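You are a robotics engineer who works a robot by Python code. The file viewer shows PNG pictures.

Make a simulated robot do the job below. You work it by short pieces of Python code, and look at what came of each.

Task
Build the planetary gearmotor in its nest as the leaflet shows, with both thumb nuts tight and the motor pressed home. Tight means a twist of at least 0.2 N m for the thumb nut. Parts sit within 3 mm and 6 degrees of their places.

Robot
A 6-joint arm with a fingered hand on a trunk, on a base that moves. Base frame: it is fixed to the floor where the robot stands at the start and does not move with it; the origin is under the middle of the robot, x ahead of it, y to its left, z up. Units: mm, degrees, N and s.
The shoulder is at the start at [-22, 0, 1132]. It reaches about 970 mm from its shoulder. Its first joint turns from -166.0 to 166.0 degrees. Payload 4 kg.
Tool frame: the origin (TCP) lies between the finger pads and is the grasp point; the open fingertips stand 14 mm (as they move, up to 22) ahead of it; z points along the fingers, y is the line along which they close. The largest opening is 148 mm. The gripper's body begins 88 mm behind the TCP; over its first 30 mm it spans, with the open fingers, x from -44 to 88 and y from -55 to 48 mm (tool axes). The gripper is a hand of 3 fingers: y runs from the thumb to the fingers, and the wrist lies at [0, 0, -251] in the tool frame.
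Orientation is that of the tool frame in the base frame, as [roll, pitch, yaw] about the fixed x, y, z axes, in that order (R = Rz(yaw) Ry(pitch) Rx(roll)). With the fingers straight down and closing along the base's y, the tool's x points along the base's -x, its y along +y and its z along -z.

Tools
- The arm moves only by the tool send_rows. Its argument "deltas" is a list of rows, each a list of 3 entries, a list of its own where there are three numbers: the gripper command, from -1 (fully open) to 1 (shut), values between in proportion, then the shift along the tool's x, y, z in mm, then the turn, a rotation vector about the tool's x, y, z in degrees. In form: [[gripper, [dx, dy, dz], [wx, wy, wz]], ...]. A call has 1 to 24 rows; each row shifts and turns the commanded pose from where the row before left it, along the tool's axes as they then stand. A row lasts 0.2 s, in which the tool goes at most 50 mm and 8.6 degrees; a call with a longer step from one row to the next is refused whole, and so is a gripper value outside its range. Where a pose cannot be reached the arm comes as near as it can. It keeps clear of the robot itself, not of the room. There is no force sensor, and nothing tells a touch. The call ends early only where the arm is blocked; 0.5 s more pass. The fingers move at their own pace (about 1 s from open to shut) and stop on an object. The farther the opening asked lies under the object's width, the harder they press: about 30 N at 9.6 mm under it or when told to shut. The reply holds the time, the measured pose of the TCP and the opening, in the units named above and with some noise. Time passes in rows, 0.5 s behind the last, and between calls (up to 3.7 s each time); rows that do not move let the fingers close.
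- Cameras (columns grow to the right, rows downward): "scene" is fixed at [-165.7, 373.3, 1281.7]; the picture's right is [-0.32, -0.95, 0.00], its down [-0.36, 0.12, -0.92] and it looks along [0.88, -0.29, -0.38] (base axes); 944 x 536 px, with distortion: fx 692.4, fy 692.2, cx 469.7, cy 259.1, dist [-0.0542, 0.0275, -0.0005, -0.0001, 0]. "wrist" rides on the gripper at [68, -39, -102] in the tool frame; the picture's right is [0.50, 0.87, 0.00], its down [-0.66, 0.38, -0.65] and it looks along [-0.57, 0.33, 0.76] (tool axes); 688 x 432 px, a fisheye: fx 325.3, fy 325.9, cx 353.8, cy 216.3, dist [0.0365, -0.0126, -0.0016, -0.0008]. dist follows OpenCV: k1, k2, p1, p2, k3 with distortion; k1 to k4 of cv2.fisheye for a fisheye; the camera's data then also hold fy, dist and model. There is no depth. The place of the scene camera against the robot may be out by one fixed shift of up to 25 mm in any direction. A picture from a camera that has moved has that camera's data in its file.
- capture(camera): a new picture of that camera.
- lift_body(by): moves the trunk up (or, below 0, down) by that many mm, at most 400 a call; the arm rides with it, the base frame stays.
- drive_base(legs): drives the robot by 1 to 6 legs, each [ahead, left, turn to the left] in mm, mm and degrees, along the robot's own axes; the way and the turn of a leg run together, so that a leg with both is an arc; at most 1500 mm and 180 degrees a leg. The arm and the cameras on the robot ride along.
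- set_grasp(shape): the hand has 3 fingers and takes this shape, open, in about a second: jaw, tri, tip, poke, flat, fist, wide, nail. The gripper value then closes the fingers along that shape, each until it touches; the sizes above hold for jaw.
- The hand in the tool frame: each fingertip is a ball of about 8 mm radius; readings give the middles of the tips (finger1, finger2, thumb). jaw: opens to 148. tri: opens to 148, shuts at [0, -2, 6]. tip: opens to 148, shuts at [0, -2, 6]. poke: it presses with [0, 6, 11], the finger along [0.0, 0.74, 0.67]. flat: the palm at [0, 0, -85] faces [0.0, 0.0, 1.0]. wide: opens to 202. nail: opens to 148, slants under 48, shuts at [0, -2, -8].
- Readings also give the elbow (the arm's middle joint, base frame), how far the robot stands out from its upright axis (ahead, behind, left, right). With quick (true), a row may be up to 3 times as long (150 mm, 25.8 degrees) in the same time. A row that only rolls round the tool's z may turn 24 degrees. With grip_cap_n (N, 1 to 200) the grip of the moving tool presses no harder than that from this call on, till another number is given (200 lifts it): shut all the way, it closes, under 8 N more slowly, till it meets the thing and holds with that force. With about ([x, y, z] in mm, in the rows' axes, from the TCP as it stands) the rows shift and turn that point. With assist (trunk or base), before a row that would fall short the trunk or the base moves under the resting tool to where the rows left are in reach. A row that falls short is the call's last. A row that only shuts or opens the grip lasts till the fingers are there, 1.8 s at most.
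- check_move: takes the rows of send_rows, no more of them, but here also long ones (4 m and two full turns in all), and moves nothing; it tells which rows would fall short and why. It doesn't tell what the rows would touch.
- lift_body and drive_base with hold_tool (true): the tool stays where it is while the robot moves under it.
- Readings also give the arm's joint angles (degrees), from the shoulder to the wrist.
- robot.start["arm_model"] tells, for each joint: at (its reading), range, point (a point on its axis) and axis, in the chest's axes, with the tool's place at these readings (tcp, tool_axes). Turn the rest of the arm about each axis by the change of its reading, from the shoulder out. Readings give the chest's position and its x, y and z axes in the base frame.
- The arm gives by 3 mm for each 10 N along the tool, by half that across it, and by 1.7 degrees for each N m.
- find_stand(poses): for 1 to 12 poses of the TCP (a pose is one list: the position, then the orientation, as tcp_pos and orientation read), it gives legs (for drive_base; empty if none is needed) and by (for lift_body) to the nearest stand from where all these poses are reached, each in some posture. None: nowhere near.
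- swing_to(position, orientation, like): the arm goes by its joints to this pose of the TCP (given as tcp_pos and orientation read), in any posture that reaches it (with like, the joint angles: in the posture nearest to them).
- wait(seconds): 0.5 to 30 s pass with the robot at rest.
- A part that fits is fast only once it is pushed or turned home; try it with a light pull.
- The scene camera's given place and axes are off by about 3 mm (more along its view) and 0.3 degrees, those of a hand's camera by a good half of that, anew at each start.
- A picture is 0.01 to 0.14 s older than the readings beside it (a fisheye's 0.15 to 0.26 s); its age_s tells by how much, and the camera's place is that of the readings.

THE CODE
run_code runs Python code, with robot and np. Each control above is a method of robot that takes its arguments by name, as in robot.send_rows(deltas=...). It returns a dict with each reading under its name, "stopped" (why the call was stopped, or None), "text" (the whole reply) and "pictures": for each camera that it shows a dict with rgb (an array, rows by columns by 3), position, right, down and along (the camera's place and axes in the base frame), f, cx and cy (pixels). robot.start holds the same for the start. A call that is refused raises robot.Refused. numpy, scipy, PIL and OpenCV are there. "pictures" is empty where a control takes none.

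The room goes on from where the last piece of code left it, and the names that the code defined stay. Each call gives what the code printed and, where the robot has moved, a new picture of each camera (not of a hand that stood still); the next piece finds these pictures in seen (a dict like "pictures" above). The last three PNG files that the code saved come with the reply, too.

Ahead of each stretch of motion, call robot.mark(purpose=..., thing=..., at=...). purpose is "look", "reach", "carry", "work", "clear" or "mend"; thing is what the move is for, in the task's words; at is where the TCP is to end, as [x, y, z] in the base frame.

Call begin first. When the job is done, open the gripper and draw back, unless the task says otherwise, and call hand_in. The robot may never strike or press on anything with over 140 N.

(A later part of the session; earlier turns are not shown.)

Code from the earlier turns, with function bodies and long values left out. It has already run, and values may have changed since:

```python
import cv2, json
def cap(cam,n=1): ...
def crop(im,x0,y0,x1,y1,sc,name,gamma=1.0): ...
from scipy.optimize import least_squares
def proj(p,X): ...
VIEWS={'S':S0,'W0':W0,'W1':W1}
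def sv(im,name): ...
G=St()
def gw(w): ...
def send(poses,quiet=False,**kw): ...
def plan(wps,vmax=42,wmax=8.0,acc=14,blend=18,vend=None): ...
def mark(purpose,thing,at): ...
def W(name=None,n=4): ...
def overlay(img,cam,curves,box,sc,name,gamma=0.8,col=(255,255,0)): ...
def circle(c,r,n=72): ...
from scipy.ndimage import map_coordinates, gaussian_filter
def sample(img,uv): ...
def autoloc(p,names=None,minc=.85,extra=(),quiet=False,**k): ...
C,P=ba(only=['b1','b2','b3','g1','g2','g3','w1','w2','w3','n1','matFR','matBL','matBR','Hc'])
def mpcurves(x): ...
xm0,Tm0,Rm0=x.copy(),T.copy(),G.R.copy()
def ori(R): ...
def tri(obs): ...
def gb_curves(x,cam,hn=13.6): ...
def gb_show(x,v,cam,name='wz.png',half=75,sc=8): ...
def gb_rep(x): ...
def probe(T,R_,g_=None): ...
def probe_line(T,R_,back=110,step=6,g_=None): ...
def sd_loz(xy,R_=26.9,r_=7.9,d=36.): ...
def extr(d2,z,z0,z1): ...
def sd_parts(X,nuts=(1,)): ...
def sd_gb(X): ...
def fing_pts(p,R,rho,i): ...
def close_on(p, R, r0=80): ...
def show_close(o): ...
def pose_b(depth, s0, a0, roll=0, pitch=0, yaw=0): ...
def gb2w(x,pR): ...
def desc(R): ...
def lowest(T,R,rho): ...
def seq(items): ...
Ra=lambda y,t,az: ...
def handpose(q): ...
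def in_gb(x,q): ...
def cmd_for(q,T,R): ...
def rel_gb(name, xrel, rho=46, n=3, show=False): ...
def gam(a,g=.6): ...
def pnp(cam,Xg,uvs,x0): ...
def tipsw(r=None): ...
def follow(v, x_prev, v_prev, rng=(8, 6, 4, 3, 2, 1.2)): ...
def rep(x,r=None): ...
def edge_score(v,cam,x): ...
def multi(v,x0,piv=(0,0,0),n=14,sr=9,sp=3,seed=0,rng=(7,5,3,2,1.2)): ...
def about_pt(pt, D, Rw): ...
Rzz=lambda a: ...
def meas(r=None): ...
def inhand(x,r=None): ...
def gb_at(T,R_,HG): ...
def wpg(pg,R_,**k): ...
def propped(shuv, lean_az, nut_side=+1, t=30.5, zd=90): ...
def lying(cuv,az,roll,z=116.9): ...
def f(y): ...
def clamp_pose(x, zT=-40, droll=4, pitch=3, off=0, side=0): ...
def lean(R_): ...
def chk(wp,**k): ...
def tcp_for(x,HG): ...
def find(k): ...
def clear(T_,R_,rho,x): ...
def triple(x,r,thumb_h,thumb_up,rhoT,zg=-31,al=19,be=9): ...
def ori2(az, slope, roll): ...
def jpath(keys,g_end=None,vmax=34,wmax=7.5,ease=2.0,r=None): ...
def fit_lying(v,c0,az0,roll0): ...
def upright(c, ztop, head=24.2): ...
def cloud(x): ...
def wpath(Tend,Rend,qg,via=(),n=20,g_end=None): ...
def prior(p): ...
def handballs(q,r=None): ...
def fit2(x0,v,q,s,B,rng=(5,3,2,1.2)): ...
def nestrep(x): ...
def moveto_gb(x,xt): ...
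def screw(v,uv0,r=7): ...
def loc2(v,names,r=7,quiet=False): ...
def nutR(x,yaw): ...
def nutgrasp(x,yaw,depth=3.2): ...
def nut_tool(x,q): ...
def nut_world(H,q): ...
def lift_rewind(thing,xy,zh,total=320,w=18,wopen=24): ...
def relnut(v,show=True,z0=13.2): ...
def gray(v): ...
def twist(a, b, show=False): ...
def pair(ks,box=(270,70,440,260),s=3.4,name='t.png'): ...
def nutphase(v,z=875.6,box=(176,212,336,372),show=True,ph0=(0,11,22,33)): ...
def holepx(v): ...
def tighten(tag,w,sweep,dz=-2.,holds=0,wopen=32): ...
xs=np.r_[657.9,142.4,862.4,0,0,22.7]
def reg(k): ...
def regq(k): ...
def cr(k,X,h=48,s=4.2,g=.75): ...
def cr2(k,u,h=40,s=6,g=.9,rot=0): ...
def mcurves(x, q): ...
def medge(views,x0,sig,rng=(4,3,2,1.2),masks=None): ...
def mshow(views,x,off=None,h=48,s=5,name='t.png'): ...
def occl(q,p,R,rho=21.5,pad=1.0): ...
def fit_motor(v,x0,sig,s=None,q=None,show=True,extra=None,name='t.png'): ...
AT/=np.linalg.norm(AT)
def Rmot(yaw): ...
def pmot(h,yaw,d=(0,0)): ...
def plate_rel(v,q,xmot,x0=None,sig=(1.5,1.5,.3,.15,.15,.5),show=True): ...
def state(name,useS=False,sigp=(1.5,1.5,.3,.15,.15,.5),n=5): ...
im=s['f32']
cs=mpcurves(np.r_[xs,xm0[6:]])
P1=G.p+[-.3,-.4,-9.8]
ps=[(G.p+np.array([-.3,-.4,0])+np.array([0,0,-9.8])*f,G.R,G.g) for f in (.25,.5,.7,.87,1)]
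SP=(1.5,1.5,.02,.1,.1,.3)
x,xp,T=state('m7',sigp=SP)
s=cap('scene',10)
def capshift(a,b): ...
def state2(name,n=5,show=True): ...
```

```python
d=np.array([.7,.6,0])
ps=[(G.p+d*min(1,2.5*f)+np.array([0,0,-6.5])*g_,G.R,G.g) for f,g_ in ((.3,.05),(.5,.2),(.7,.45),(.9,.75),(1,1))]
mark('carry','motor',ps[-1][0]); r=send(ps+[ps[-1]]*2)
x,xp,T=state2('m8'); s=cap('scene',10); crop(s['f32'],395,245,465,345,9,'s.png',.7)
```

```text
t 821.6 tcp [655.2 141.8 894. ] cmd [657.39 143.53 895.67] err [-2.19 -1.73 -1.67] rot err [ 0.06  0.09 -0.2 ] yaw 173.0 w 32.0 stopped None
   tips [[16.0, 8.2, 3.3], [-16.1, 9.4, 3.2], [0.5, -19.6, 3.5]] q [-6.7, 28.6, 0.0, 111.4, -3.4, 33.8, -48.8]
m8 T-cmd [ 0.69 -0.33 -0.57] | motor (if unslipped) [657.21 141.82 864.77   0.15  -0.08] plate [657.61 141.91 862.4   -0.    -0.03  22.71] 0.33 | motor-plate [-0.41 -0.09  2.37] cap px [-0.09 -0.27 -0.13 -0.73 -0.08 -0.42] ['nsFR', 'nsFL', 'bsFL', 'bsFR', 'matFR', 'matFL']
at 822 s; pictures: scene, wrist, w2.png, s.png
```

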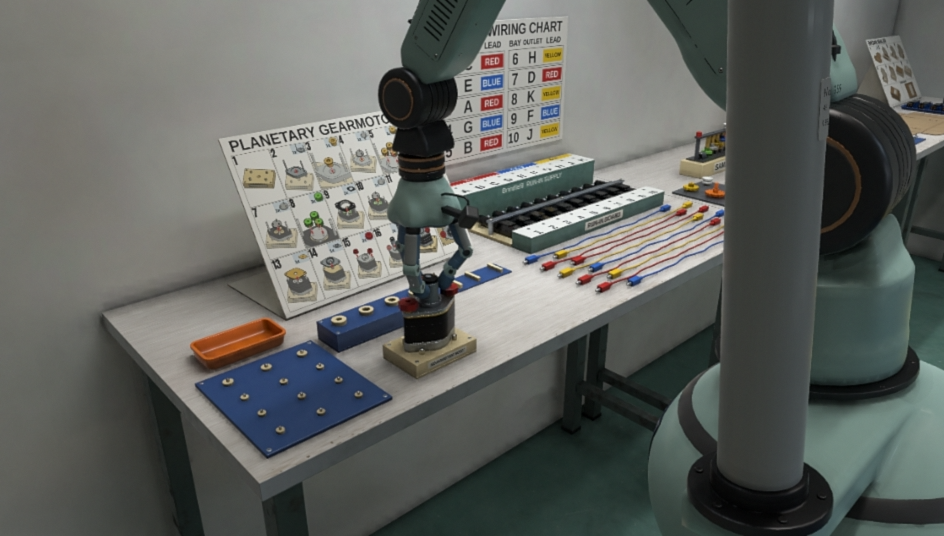

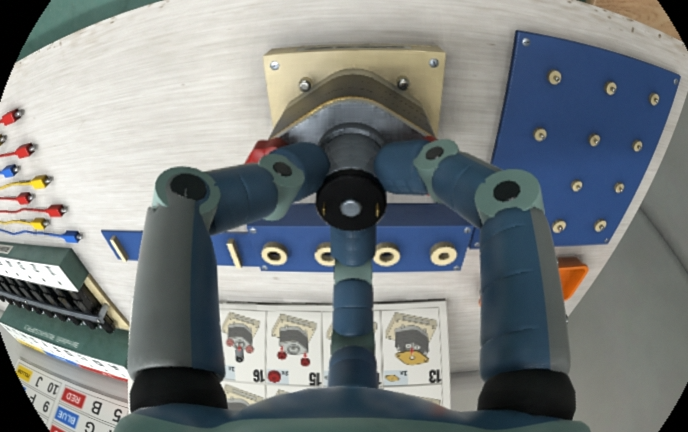

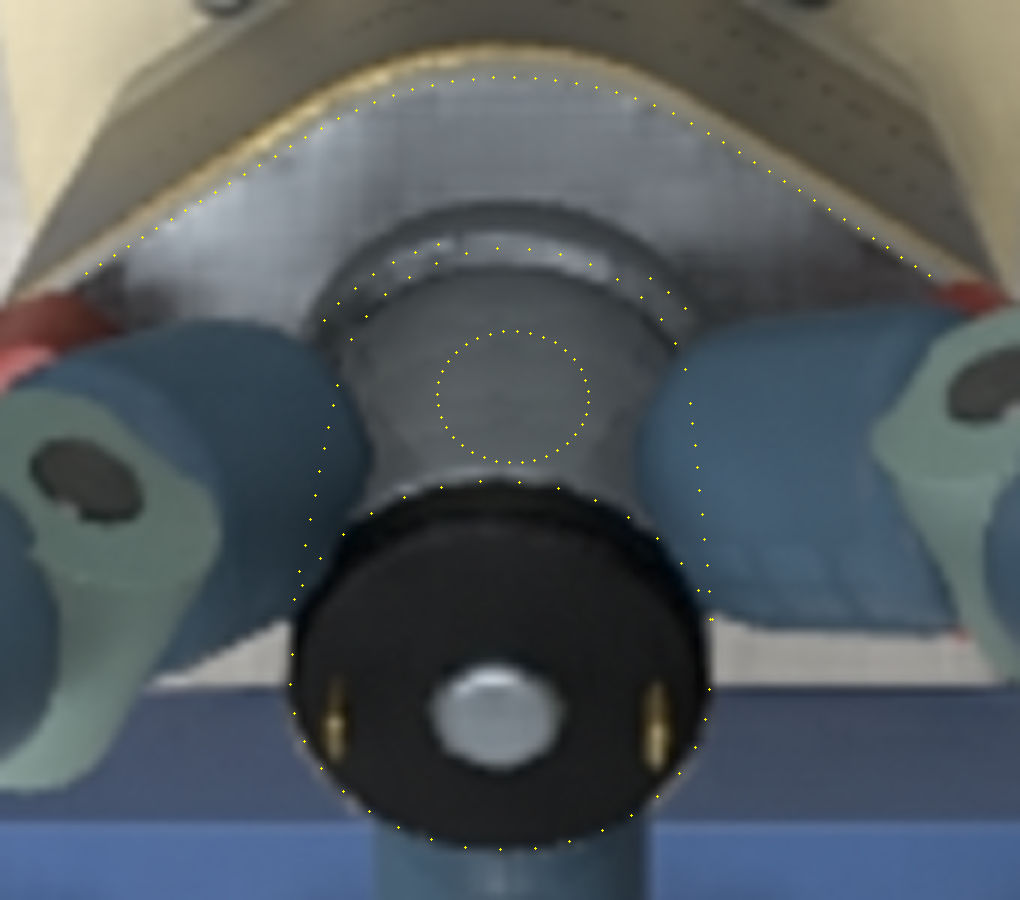

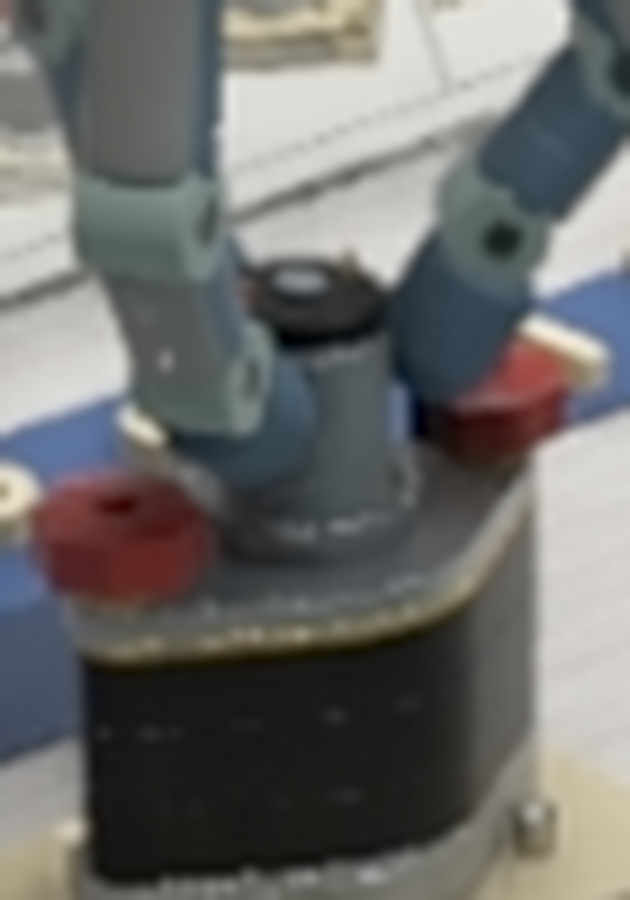

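```python
def down(dz,n,thing='motor',purpose='work',d=(0,0)):
    ps=[(G.p+np.array([d[0],d[1],dz])*(i+1)/n,G.R,G.g) for i in range(n)]
    mark(purpose,thing,ps[-1][0]); return send(ps+[ps[-1]]*1)
r=down(-6,3,d=(.2,0)); x,xp,T=state2('m9',show=False); print(r['width'])
if np.abs(capshift('m6','m9')[:2]).max()<4:
    r=down(-4.5,3); x,xp,T=state2('m10'); print(r['width'])
s=cap('scene',10); VIEWS['sc11']=s; crop(s['f32'],395,245,465,345,9,'s.png',.7)
```

```text
t 822.5 tcp [656.8 142.3 891.9] cmd [657.59 143.53 889.67] err [-0.79 -1.23  2.23] rot err [ 0.06  0.09 -0.2 ] yaw 173.0 w 32.3 stopped None
   tips [[16.0, 8.2, 3.3], [-16.1, 9.4, 3.2], [0.5, -19.6, 3.5]] q [-6.7, 28.9, 0.0, 111.3, -3.5, 33.6, -48.7]
m9 T-cmd [ 1.09 -0.4   4.14] | motor (if unslipped) [657.84 141.78 863.48   0.2   -0.13] plate [657.77 141.64 862.4    0.02  -0.06  23.23] 0.37 | motor-plate [0.07 0.14 1.08] cap px [-0.58  0.89 -0.74  1.31 -0.42  1.46] ['nsFR', 'nsFL', 'bsFL', 'bsFR', 'matFR', 'matFL']
32.3
t 823.5 tcp [656.8 141.6 891.6] cmd [657.59 143.53 885.17] err [-0.79 -1.93  6.43] rot err [ 0.05 -0.01 -0.2 ] yaw 173.0 w 33.2 stopped None
   tips [[16.0, 8.2, 3.3], [-16.1, 9.4, 3.2], [0.5, -19.6, 3.5]] q [-6.7, 29.0, 0.0, 111.3, -3.6, 33.5, -48.6]
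m10 T-cmd [ 0.87 -0.45  7.83] | motor (if unslipped) [657.68 141.69 862.67   0.14  -0.26] plate [657.81 142.06 862.4   -0.01  -0.04  22.85] 0.4 | motor-plate [-0.12 -0.37  0.27] cap px [-0.04  2.46 -0.13  2.25  0.44  3.09] ['nsFR', 'nsFL', 'bsFL', 'bsFR', 'matFR', 'matFL']
33.2
at 824 s; pictures: scene, wrist, w2.png, s.png
```

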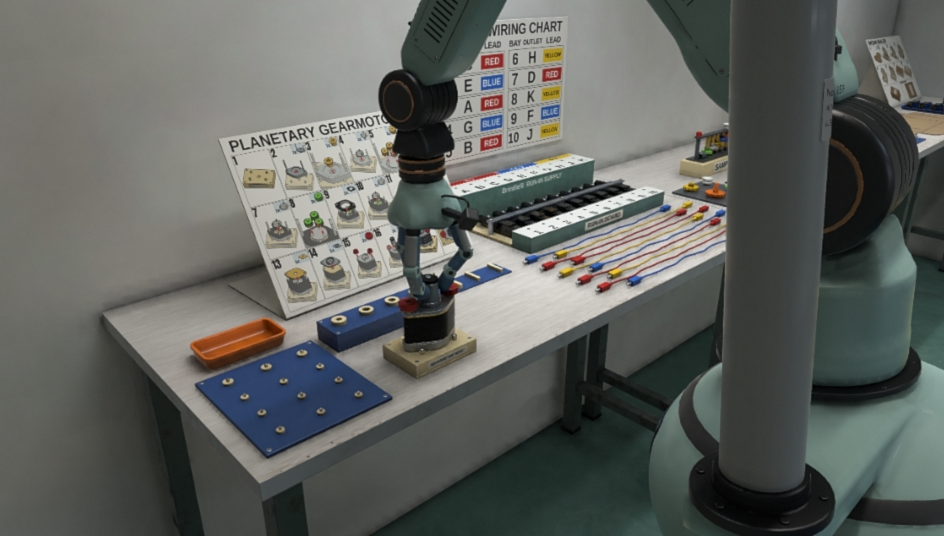

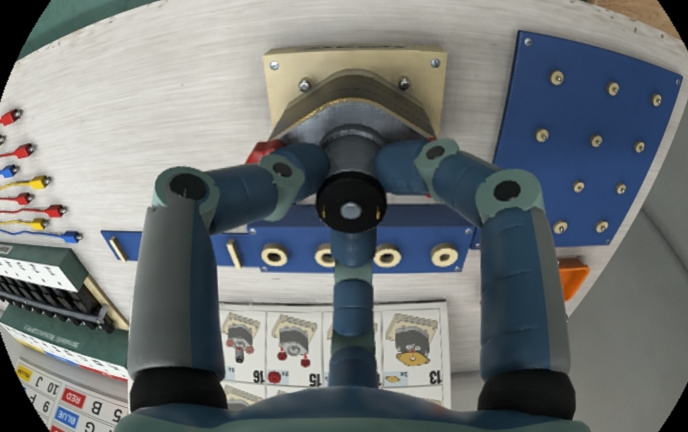

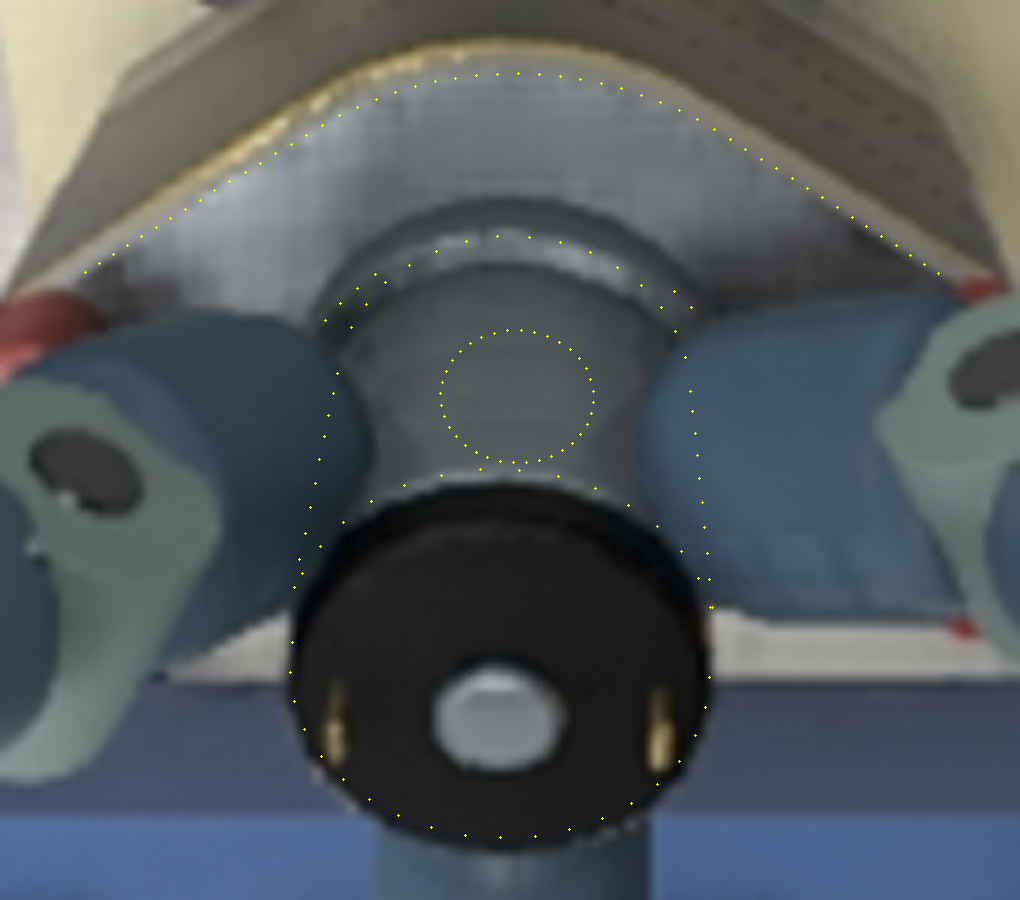

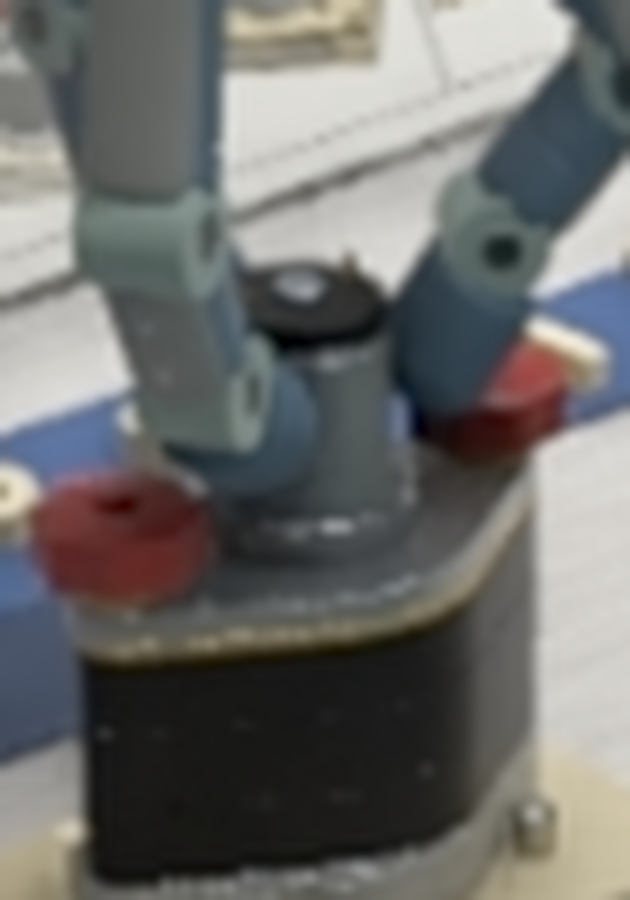

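```python
def circfit(views,c0,r0,sig=(2,2,3,1.5),arcs=None,rng=(3,2,1.2),soff=.15):
    y=np.r_[c0,r0,np.zeros(3*len(views))]; y0=y.copy(); sg=np.r_[sig,np.ones(3*len(views))*soff]
    for R_ in rng:
        items=[]
        for vi,(im,q) in enumerate(views):
            g2=(255*(np.clip(im,0,255)/255)**.7).astype(np.float32); cu=circle(y[:3]+y[4+3*vi:][:3],y[3],60); uv=proj(q,cu)
            a0=np.arctan2(*(q['position']-y[:3])[[1,0]]); rel=np.abs((np.linspace(0,2*np.pi,60,endpoint=False)-a0+np.pi)%(2*np.pi)-np.pi); ok=np.ones(60,bool) if arcs is None else arcs(np.degrees(rel))
            t=np.roll(uv,-1,0)-np.roll(uv,1,0); t/=np.linalg.norm(t,axis=1)[:,None]; nn=np.stack([t[:,1],-t[:,0]],1)
            s=np.arange(-R_,R_+.01,.1); pts=uv[:,None]+nn[:,None]*s[None,:,None]
            g=np.linalg.norm(sample(g2,pts+nn[:,None]*.7)-sample(g2,pts-nn[:,None]*.7),axis=-1); g=gaussian_filter(g,(0,3)); j=g.argmax(1); mag=g.max(1)
            items.append((vi,uv+nn*s[j][:,None],nn,ok*(mag>4)*(j>0)*(j<len(s)-1)*np.minimum(1,mag/20)))
        f=lambda y:np.r_[np.concatenate([((proj(views[vi][1],circle(y[:3]+y[4+3*vi:][:3],y[3],60))-tg)*nn).sum(1)*wt/.4 for vi,tg,nn,wt in items]),(y-y0)/sg]
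        y=least_squares(f,y,loss='soft_l1').x
    return y[:4]
def cshow(views,cs,h=24,s=10,name='t.png'):
    a=[]
    for im,q in views:
        u=proj(q,np.array([cs[0][:3]]))[0].astype(int); b=(int(np.clip(u[0]-h,0,im.shape[1]-2*h)),int(np.clip(u[1]-h,0,im.shape[0]-2*h)))
        a.append(overlay(im,q,[circle(c[:3],c[3],30) for c in cs],(b[0],b[1],b[0]+2*h,b[1]+2*h),s,None,gamma=.7))
    m=(len(a)+1)//2
    if len(a)%2: a.append(a[0]*0)
    sv(np.vstack([np.hstack(a[:m]),np.hstack(a[m:])]),name)
Q=lambda k:(VIEWS[k]['f32'],autoloc(VIEWS[k],search=5,minc=.7,quiet=True))
vs=[Q('m4'),Q('m5'),Q('m8'),(VIEWS['sc8']['f32'],C['S'])]
c=circfit(vs,[795.3,126.3,817],11.5,arcs=lambda a:a>70); print('collar',c.round(2)); cshow(vs,[c])
vs2=[regq(k) for k in ['s5','t1','r11','s1']]+[Q('r0'),Q('m5')]
c2=circfit(vs2[:5],[657.9,142.4,862.4],6.,sig=(1,1,2,.5)); print('hole',c2.round(2)); cshow(vs2,[c2],name='w2.png')
```

```text
collar [795.95 126.97 817.03  11.01]
hole [657.9  142.38 862.32   6.31]
at 824 s; pictures: t.png, w2.png
```

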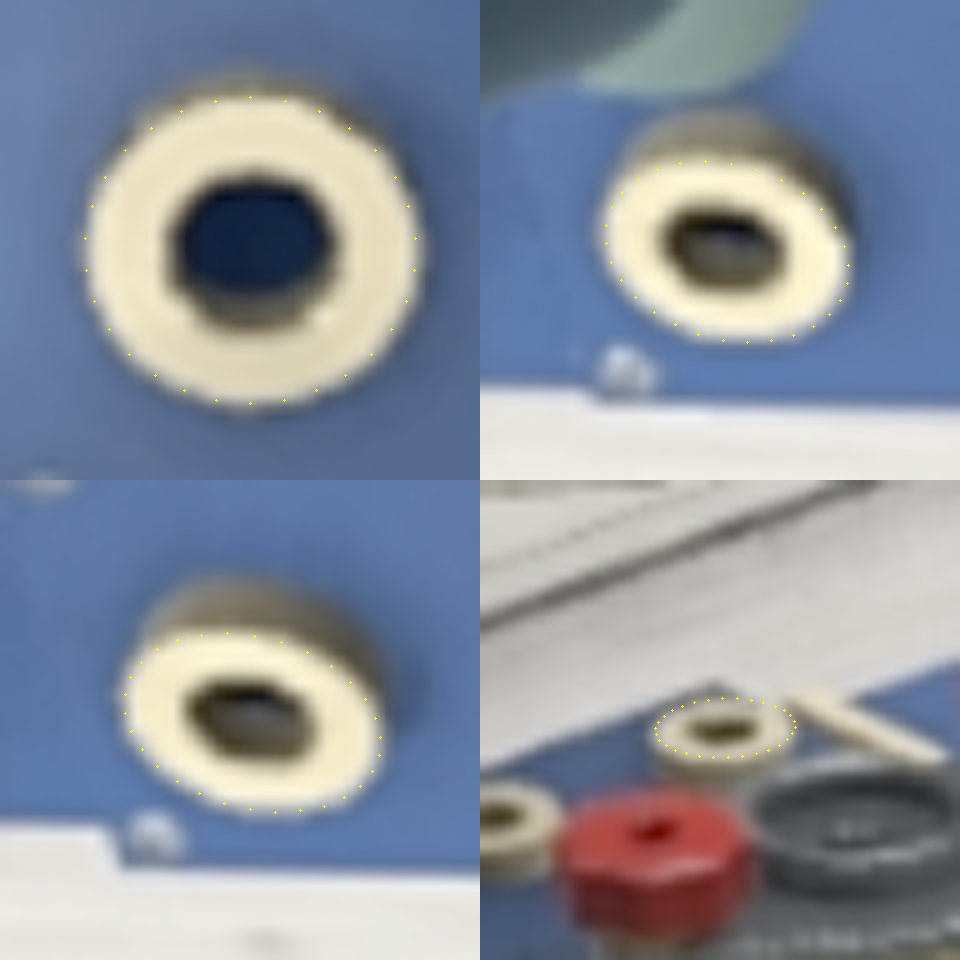

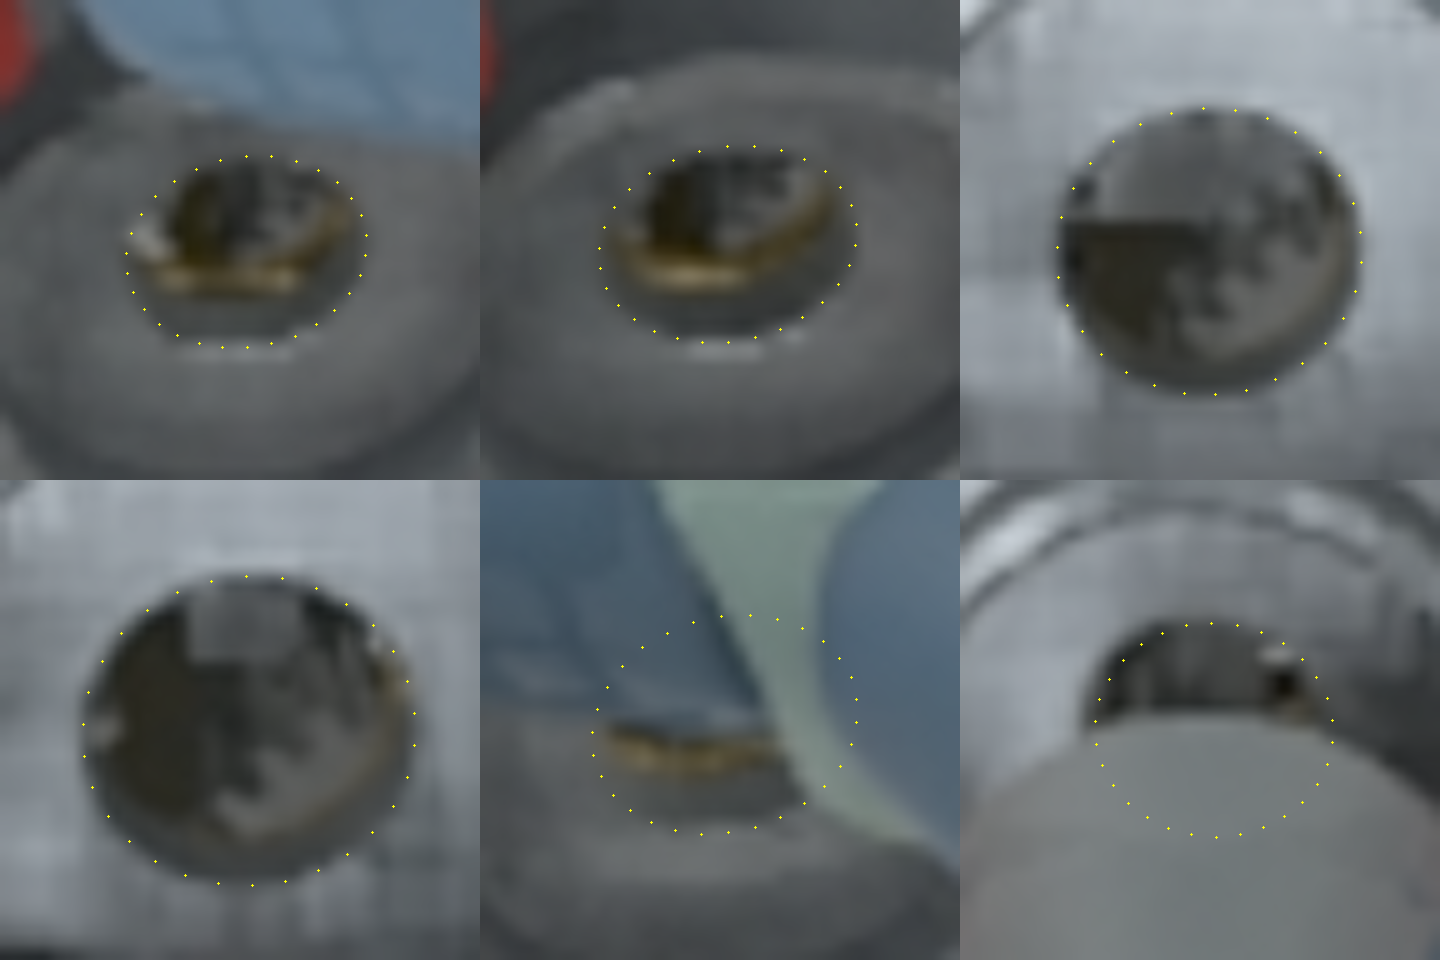

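```python
def motor_top(k,s=None):
    v=VIEWS[k]; q=autoloc(v,search=5,minc=.7,quiet=True)
    x0=np.r_[657.7,141.85,864.2,0,0,13.8,33.0,36.2,13.26]
    x,off,e,bt,at,q=fit_motor(v,x0,[.25,.25,2,.4,.4,.01,.02,.02,.01],s=s,q=q,extra=lambda cu,ci:(cu[:,2]>890)&(ci in (1,2)),show=False)
    print(k,'can bottom over plate',round(x[2]+off[0][2]-862.4,2),x[:5].round(2),e); return x
for k in ['m8','m9','m10']: motor_top(k)
r=down(-5.3,3); x,xp,T=state2('m11'); print(r['width']); motor_top('m11')
s=cap('scene',10); VIEWS['sc12']=s; crop(s['f32'],395,245,465,345,9,'s.png',.7)
```

```text
m8 can bottom over plate 2.02 [657.73 141.91 864.42   0.42  -0.54] 0.38
m9 can bottom over plate 1.7 [657.84 141.75 864.1    0.33  -0.18] 0.32
m10 can bottom over plate 1.53 [657.76 141.8  863.94   0.09  -0.36] 0.32
t 824.4 tcp [656.3 142.4 890.6] cmd [657.59 143.53 879.87] err [-1.29 -1.13 10.73] rot err [ 0.02 -0.2  -0.1 ] yaw 173.0 w 34.5 stopped None
   tips [[15.7, 8.8, 1.9], [-15.6, 9.7, 2.1], [0.5, -19.6, 3.5]] q [-6.8, 29.2, 0.0, 111.2, -3.7, 33.2, -48.4]
m11 T-cmd [ 0.75 -0.42 12.35] | motor (if unslipped) [657.66 141.79 861.89   0.25  -0.43] plate [657.66 141.95 862.4    0.01  -0.05  22.73] 0.36 | motor-plate [-0.   -0.16 -0.51] cap px [-0.21  3.55 -0.55  3.79  0.25  4.14] ['nsFR', 'nsFL', 'bsFL', 'bsFR', 'matFR', 'matFL']
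34.5
m11 can bottom over plate 1.33 [657.74 141.76 863.74   0.04  -0.37] 0.31
at 824 s; pictures: scene, wrist, w2.png, s.png
```

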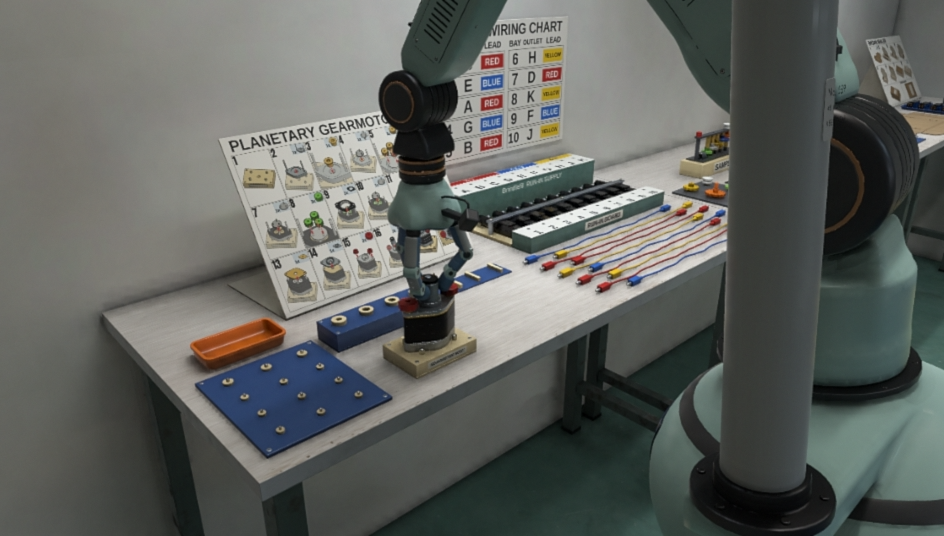

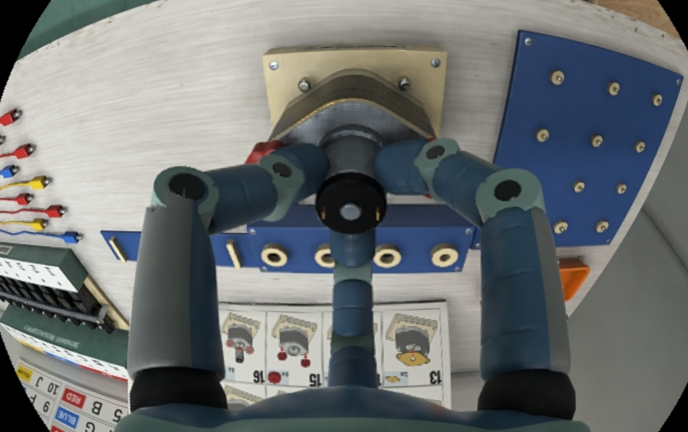

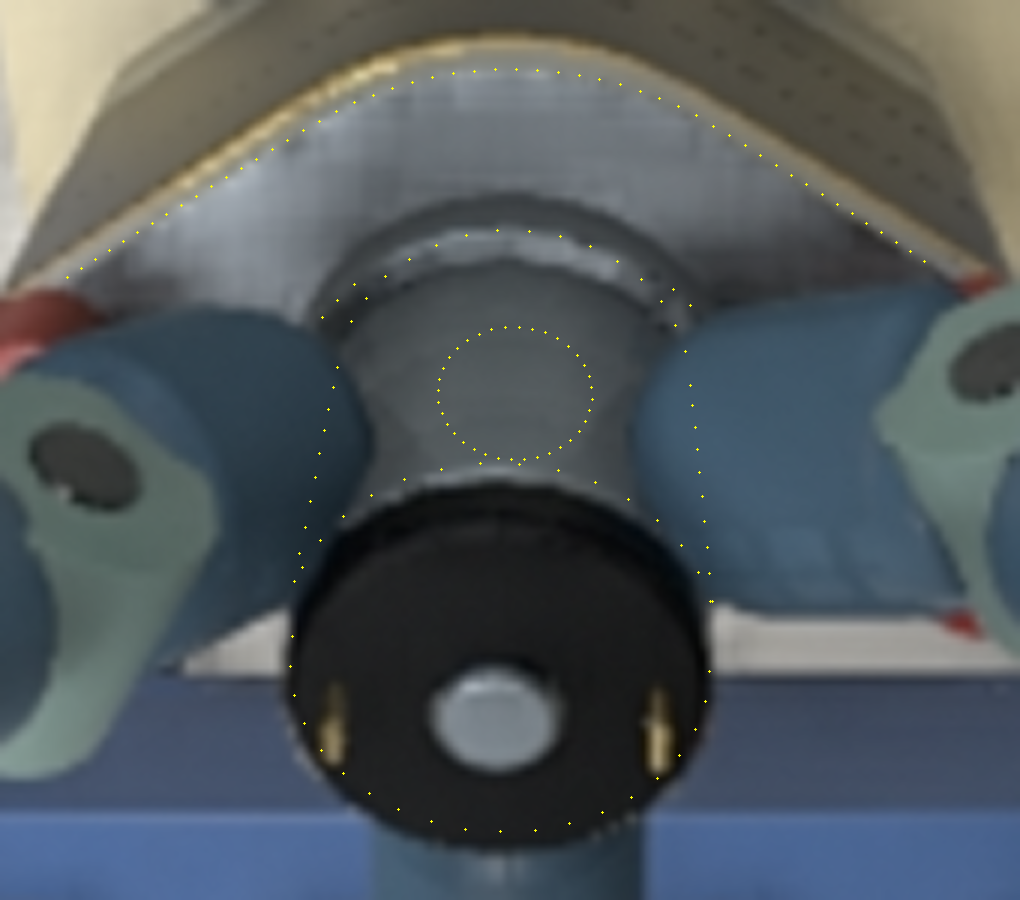

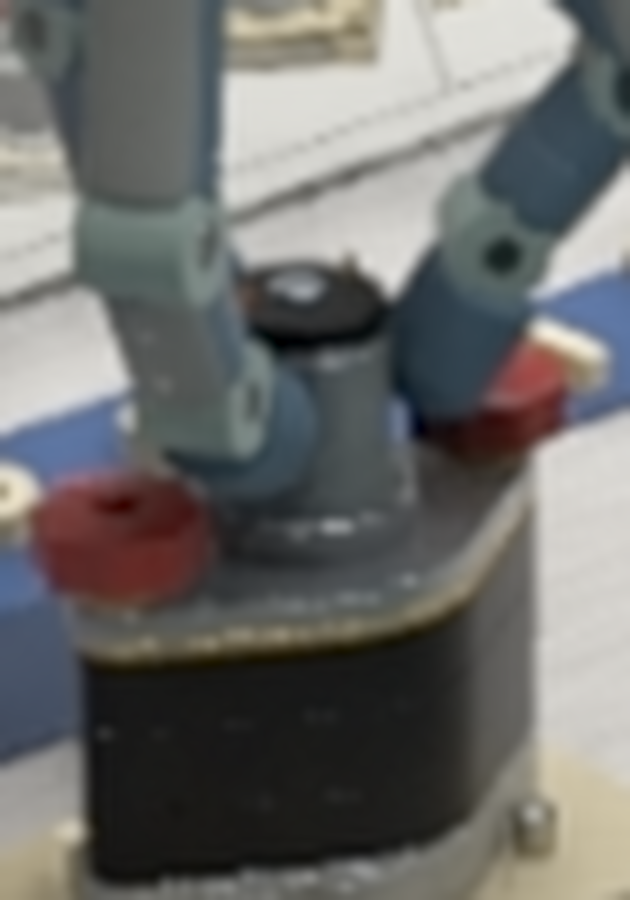

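```python
P0=G.p.copy()
ps=[(np.r_[P0[:2],z],G.R,G.g) for z in (884,889,893,896,898,899.3)]
mark('work','motor',ps[-1][0]); r=send(ps+[ps[-1]]*2)
x,xp,T=state2('m12'); print(r['width'],T); 
s=cap('scene',10); VIEWS['sc13']=s
def sshift(a,b,box):
    x0,y0,x1,y1=box; A=gray(VIEWS[a])[y0:y1,x0:x1].astype(np.float32); B=gray(VIEWS[b])[y0:y1,x0:x1].astype(np.float32)
    M=np.eye(2,3,dtype=np.float32); cc,M=cv2.findTransformECC(A,B,M,cv2.MOTION_TRANSLATION,(3,200,1e-6),None,1); return (M[:,2]*1.33*np.array([1,-1/.92])).round(2),round(cc,3)
for nm,b in [('left nut',(397,296,417,316)),('stack',(402,312,458,345)),('nest',(384,345,478,378)),('cap',(424,270,438,285))]:
    print(nm,sshift('sc12','sc13',b),sshift('sc9','sc13',b) if nm!='cap' else '')
a=[cv2.resize(np.clip(VIEWS[k]['f32'][255:355,395:465],0,255),None,fx=8,fy=8,interpolation=cv2.INTER_LANCZOS4) for k in ['sc12','sc13']]
sv((255*(np.clip(np.hstack(a),0,255)/255)**.7).astype(np.uint8),'s.png')
```

```text
t 826.1 tcp [658.6 141.9 895.4] cmd [657.59 143.53 899.3 ] err [ 1.01 -1.63 -3.9 ] rot err [ 0.19  0.28 -0.1 ] yaw 173.0 w 33.7 stopped None
   tips [[16.4, 8.9, 3.5], [-15.8, 9.1, 2.9], [0.5, -19.6, 3.5]] q [-6.7, 28.4, 0.0, 111.3, -3.4, 34.2, -48.9]
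m12 T-cmd [ 1.38 -0.44 -2.69] | motor (if unslipped) [658.09 141.71 866.28   0.15  -0.06] plate [657.6  142.97 862.4   -0.    -0.08  23.71] 0.33 | motor-plate [ 0.49 -1.26  3.88] cap px [-1.01  0.47 -1.22  1.04 -0.82  1.86] ['nsFR', 'nsFL', 'bsFL', 'bsFR', 'matFR', 'matFL']
33.7 [658.97 143.09 896.61]
left nut (array([-0.3 ,  2.11]), 0.834) (array([-0.4 ,  2.31]), 0.88)
stack (array([-0.37,  2.94]), 0.976) (array([-0.4 ,  3.07]), 0.975)
nest (array([ 0.04, -0.09]), 0.995) (array([ 0.04, -0.11]), 0.993)
cap (array([-0.1 ,  3.09]), 0.973)
at 826 s; pictures: scene, wrist, w2.png, s.png
```

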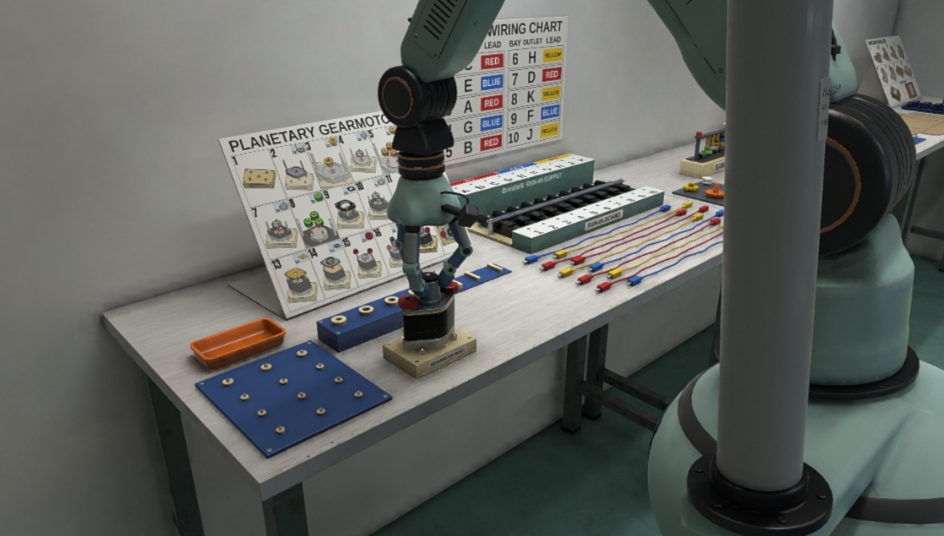

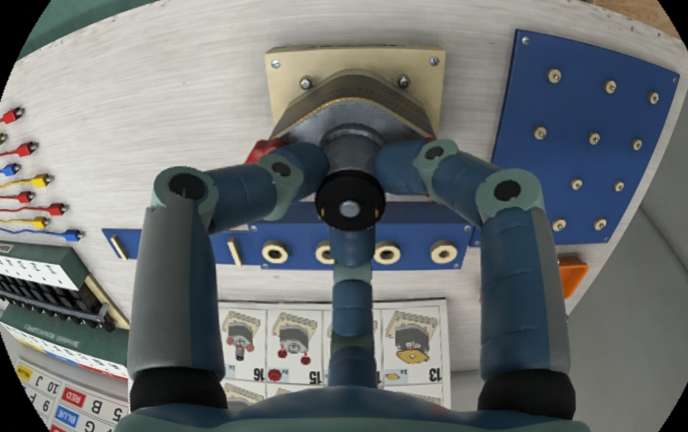

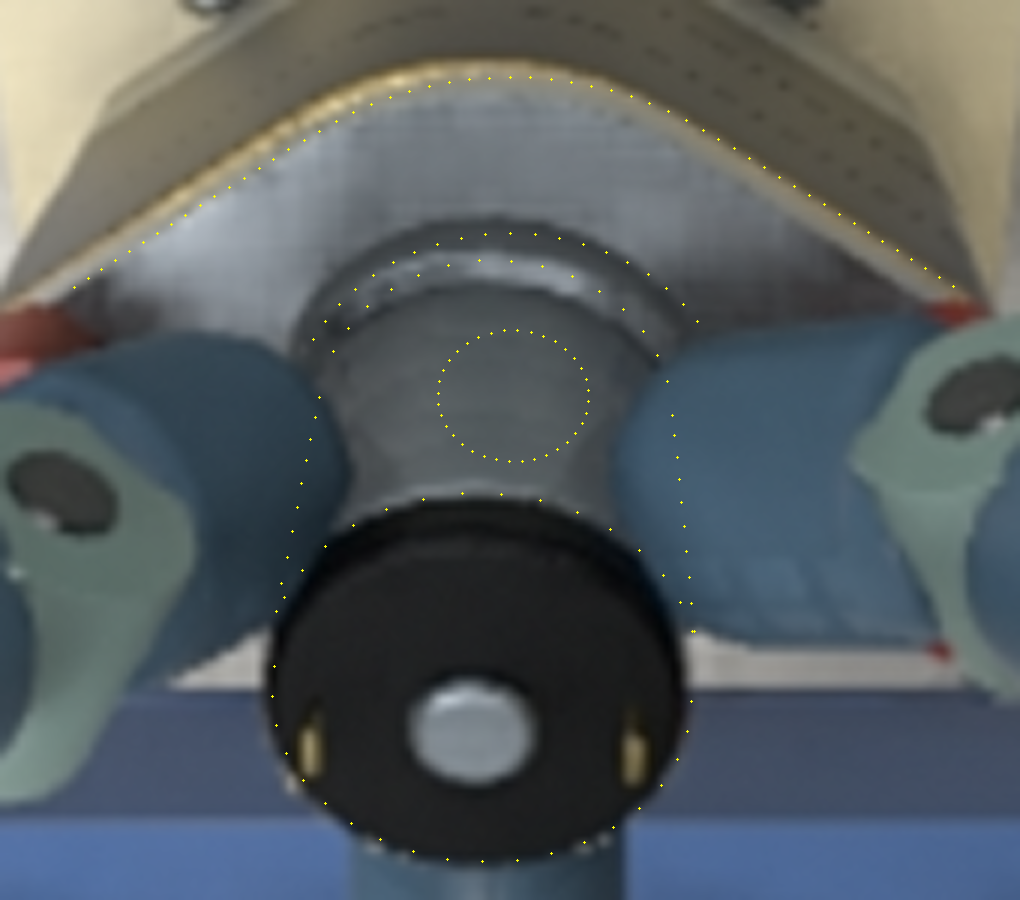

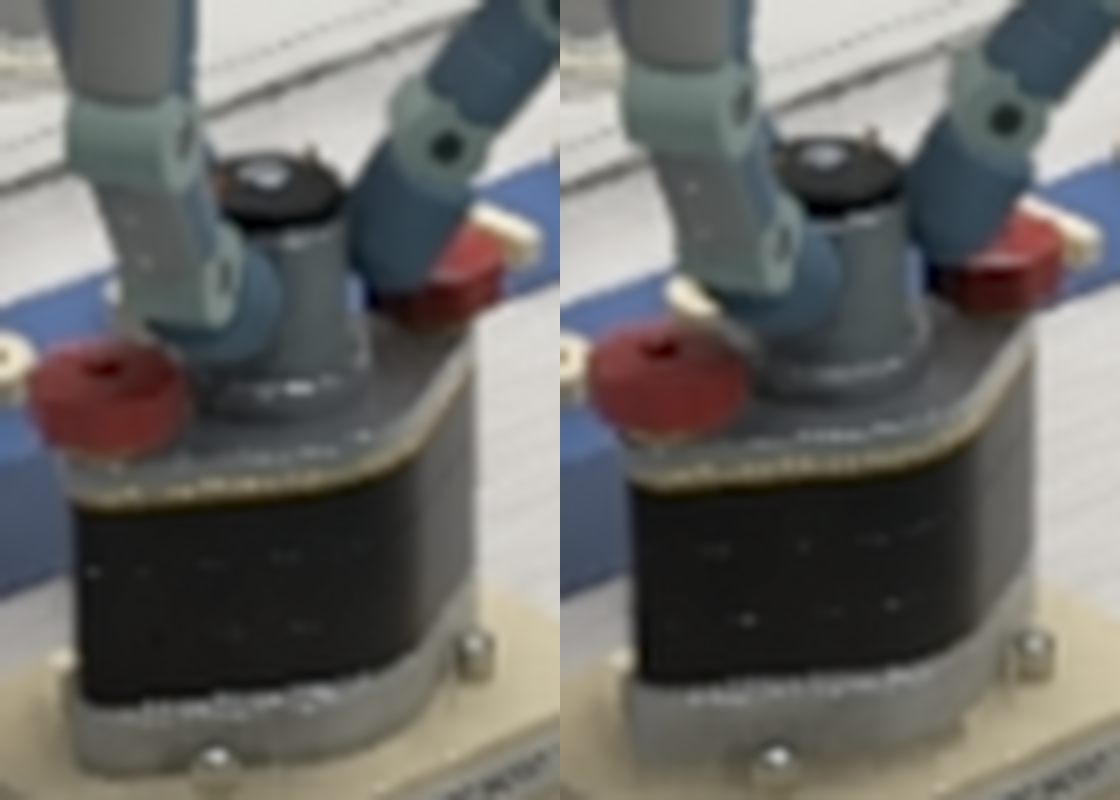

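```python
P0=G.p.copy()
ps=[(np.r_[P0[:2],z],G.R,G.g) for z in (897.5,895.3,893,891.3)]
mark('carry','gearmotor',ps[-1][0]); r=send(ps+[ps[-1]]*1)
x,xp,T=state2('m13'); motor_top('m13')
s=cap('scene',10); VIEWS['sc14']=s
for nm,b in [('left nut',(397,296,417,316)),('stack',(402,312,458,345)),('cap',(424,270,438,285))]:
    print(nm,sshift('sc12','sc14',b))
```

```text
t 827.2 tcp [657.  142.3 892.8] cmd [657.59 143.53 891.3 ] err [-0.59 -1.23  1.5 ] rot err [ 0.16  0.08 -0.  ] yaw 173.0 w 33.8 stopped None
   tips [[16.4, 8.9, 3.5], [-15.8, 9.1, 2.9], [0.5, -19.6, 3.5]] q [-6.8, 28.9, 0.0, 111.2, -3.6, 33.6, -48.6]
m13 T-cmd [ 1.17 -0.07  2.25] | motor (if unslipped) [657.95 142.09 863.22   0.17  -0.2 ] plate [658.25 142.37 862.4   -0.    -0.04  22.71] 0.4 | motor-plate [-0.3  -0.29  0.82] cap px [-0.31  1.38 -0.37  0.95 -0.01  1.74] ['nsFR', 'nsFL', 'bsFL', 'bsFR', 'matFR', 'matFL']
m13 can bottom over plate 1.58 [657.88 141.87 863.99   0.01  -0.17] 0.34
left nut (array([-0.2 ,  0.01]), 0.97)
stack (array([-0.4,  0.2]), 0.989)
cap (array([-0.65,  0.2 ]), 0.975)
at 827 s; pictures: scene, wrist, w2.png
```

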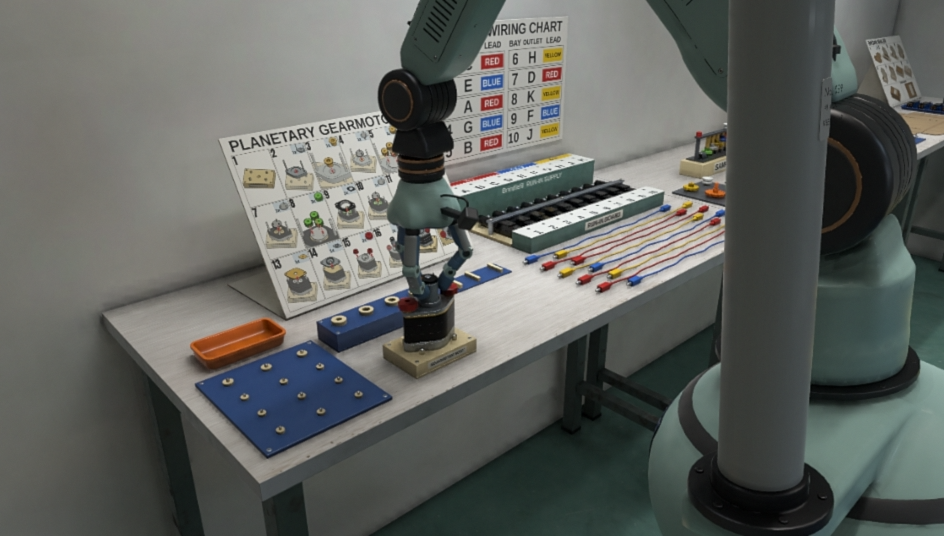

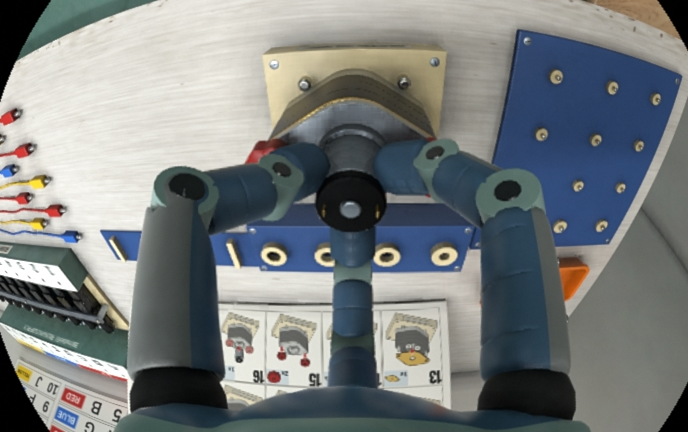

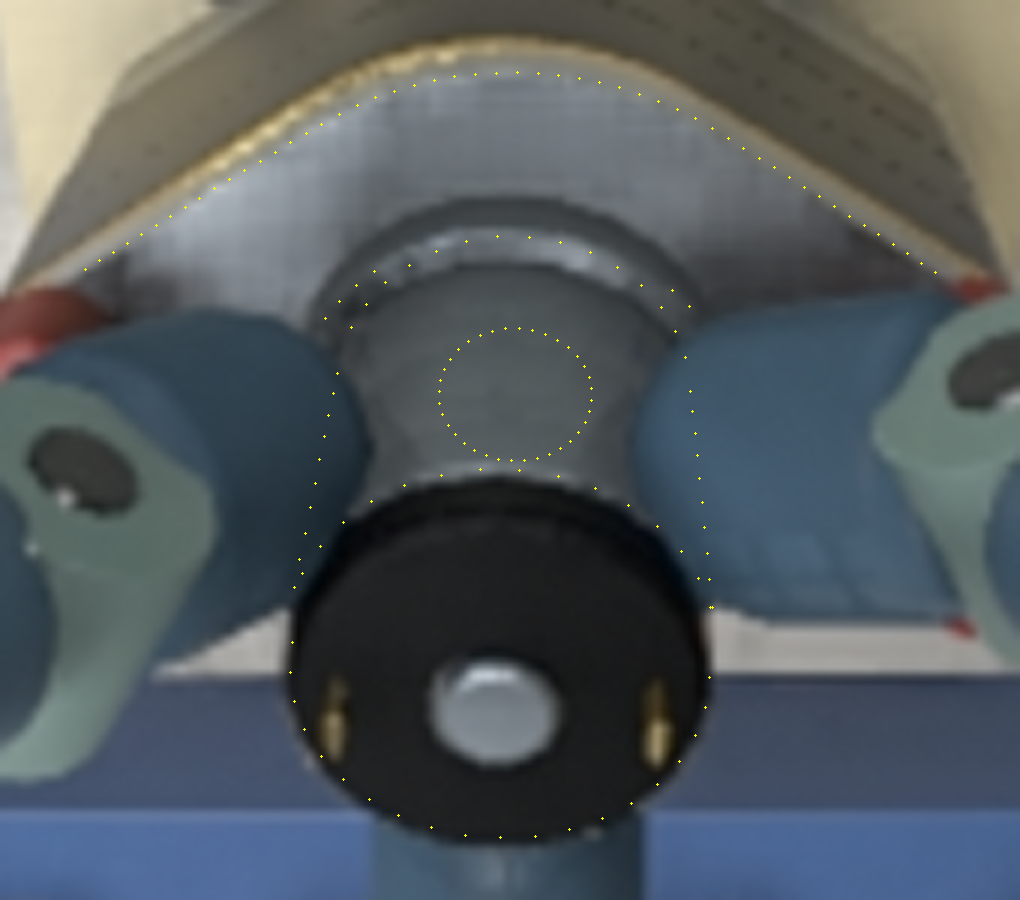

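```python
P0=np.r_[G.p[:2],894.8]; R0=G.R.copy()
ps=[(P0,R0,G.g),(P0,R0,gw(44)),(P0+[0,0,4],R0,gw(44)),(P0+[0,0,13],R0,gw(46))]
sp,sg=G.p.copy(),G.g; G.p,G.g=ps[-1][0].copy(),gw(46)
ps2=plan([dict(p=P0+[0,0,55],w=60,v=30,b=16),dict(p=[605,118,995],yaw=174,w=100,v=40)])
G.p,G.g=sp,sg
mark('clear','motor',ps2[-1][0]); r=send(ps+ps2+[ps2[-1]]*2)
v=W('f1',8); s=cap('scene',12); VIEWS['scF']=s; crop(s['f32'],375,255,485,380,8,'s.png',.7)
q=autoloc(v,search=5,minc=.7); u=proj(q,np.array([[658,142,855.]]))[0].astype(int)
crop(v['f32'],u[0]-80,u[1]-70,u[0]+80,u[1]+70,7,'w2.png',.75)
```

```text
t 830.3 tcp [604.4 117.  993.1] cmd [605. 118. 995.] err [-0.6 -1.  -1.9] rot err [-0.12 -0.19 -0.2 ] yaw 174.0 w 98.0 stopped None
   tips [[50.0, 28.5, 6.5], [-49.4, 29.2, 5.6], [0.3, -58.2, 5.8]] q [-7.1, 10.5, 0.0, 121.1, -1.6, 41.2, -50.9]
  loc shift [ 0.62 -0.32 -0.15] [-0.1  -0.12  0.03] {'nsFR': 0.09, 'nsFL': 0.26, 'bsFL': 0.42, 'bsFR': 0.09, 'matFR': 0.09, 'matFL': 0.42}
at 830 s; pictures: scene, wrist, s.png, w2.png
```

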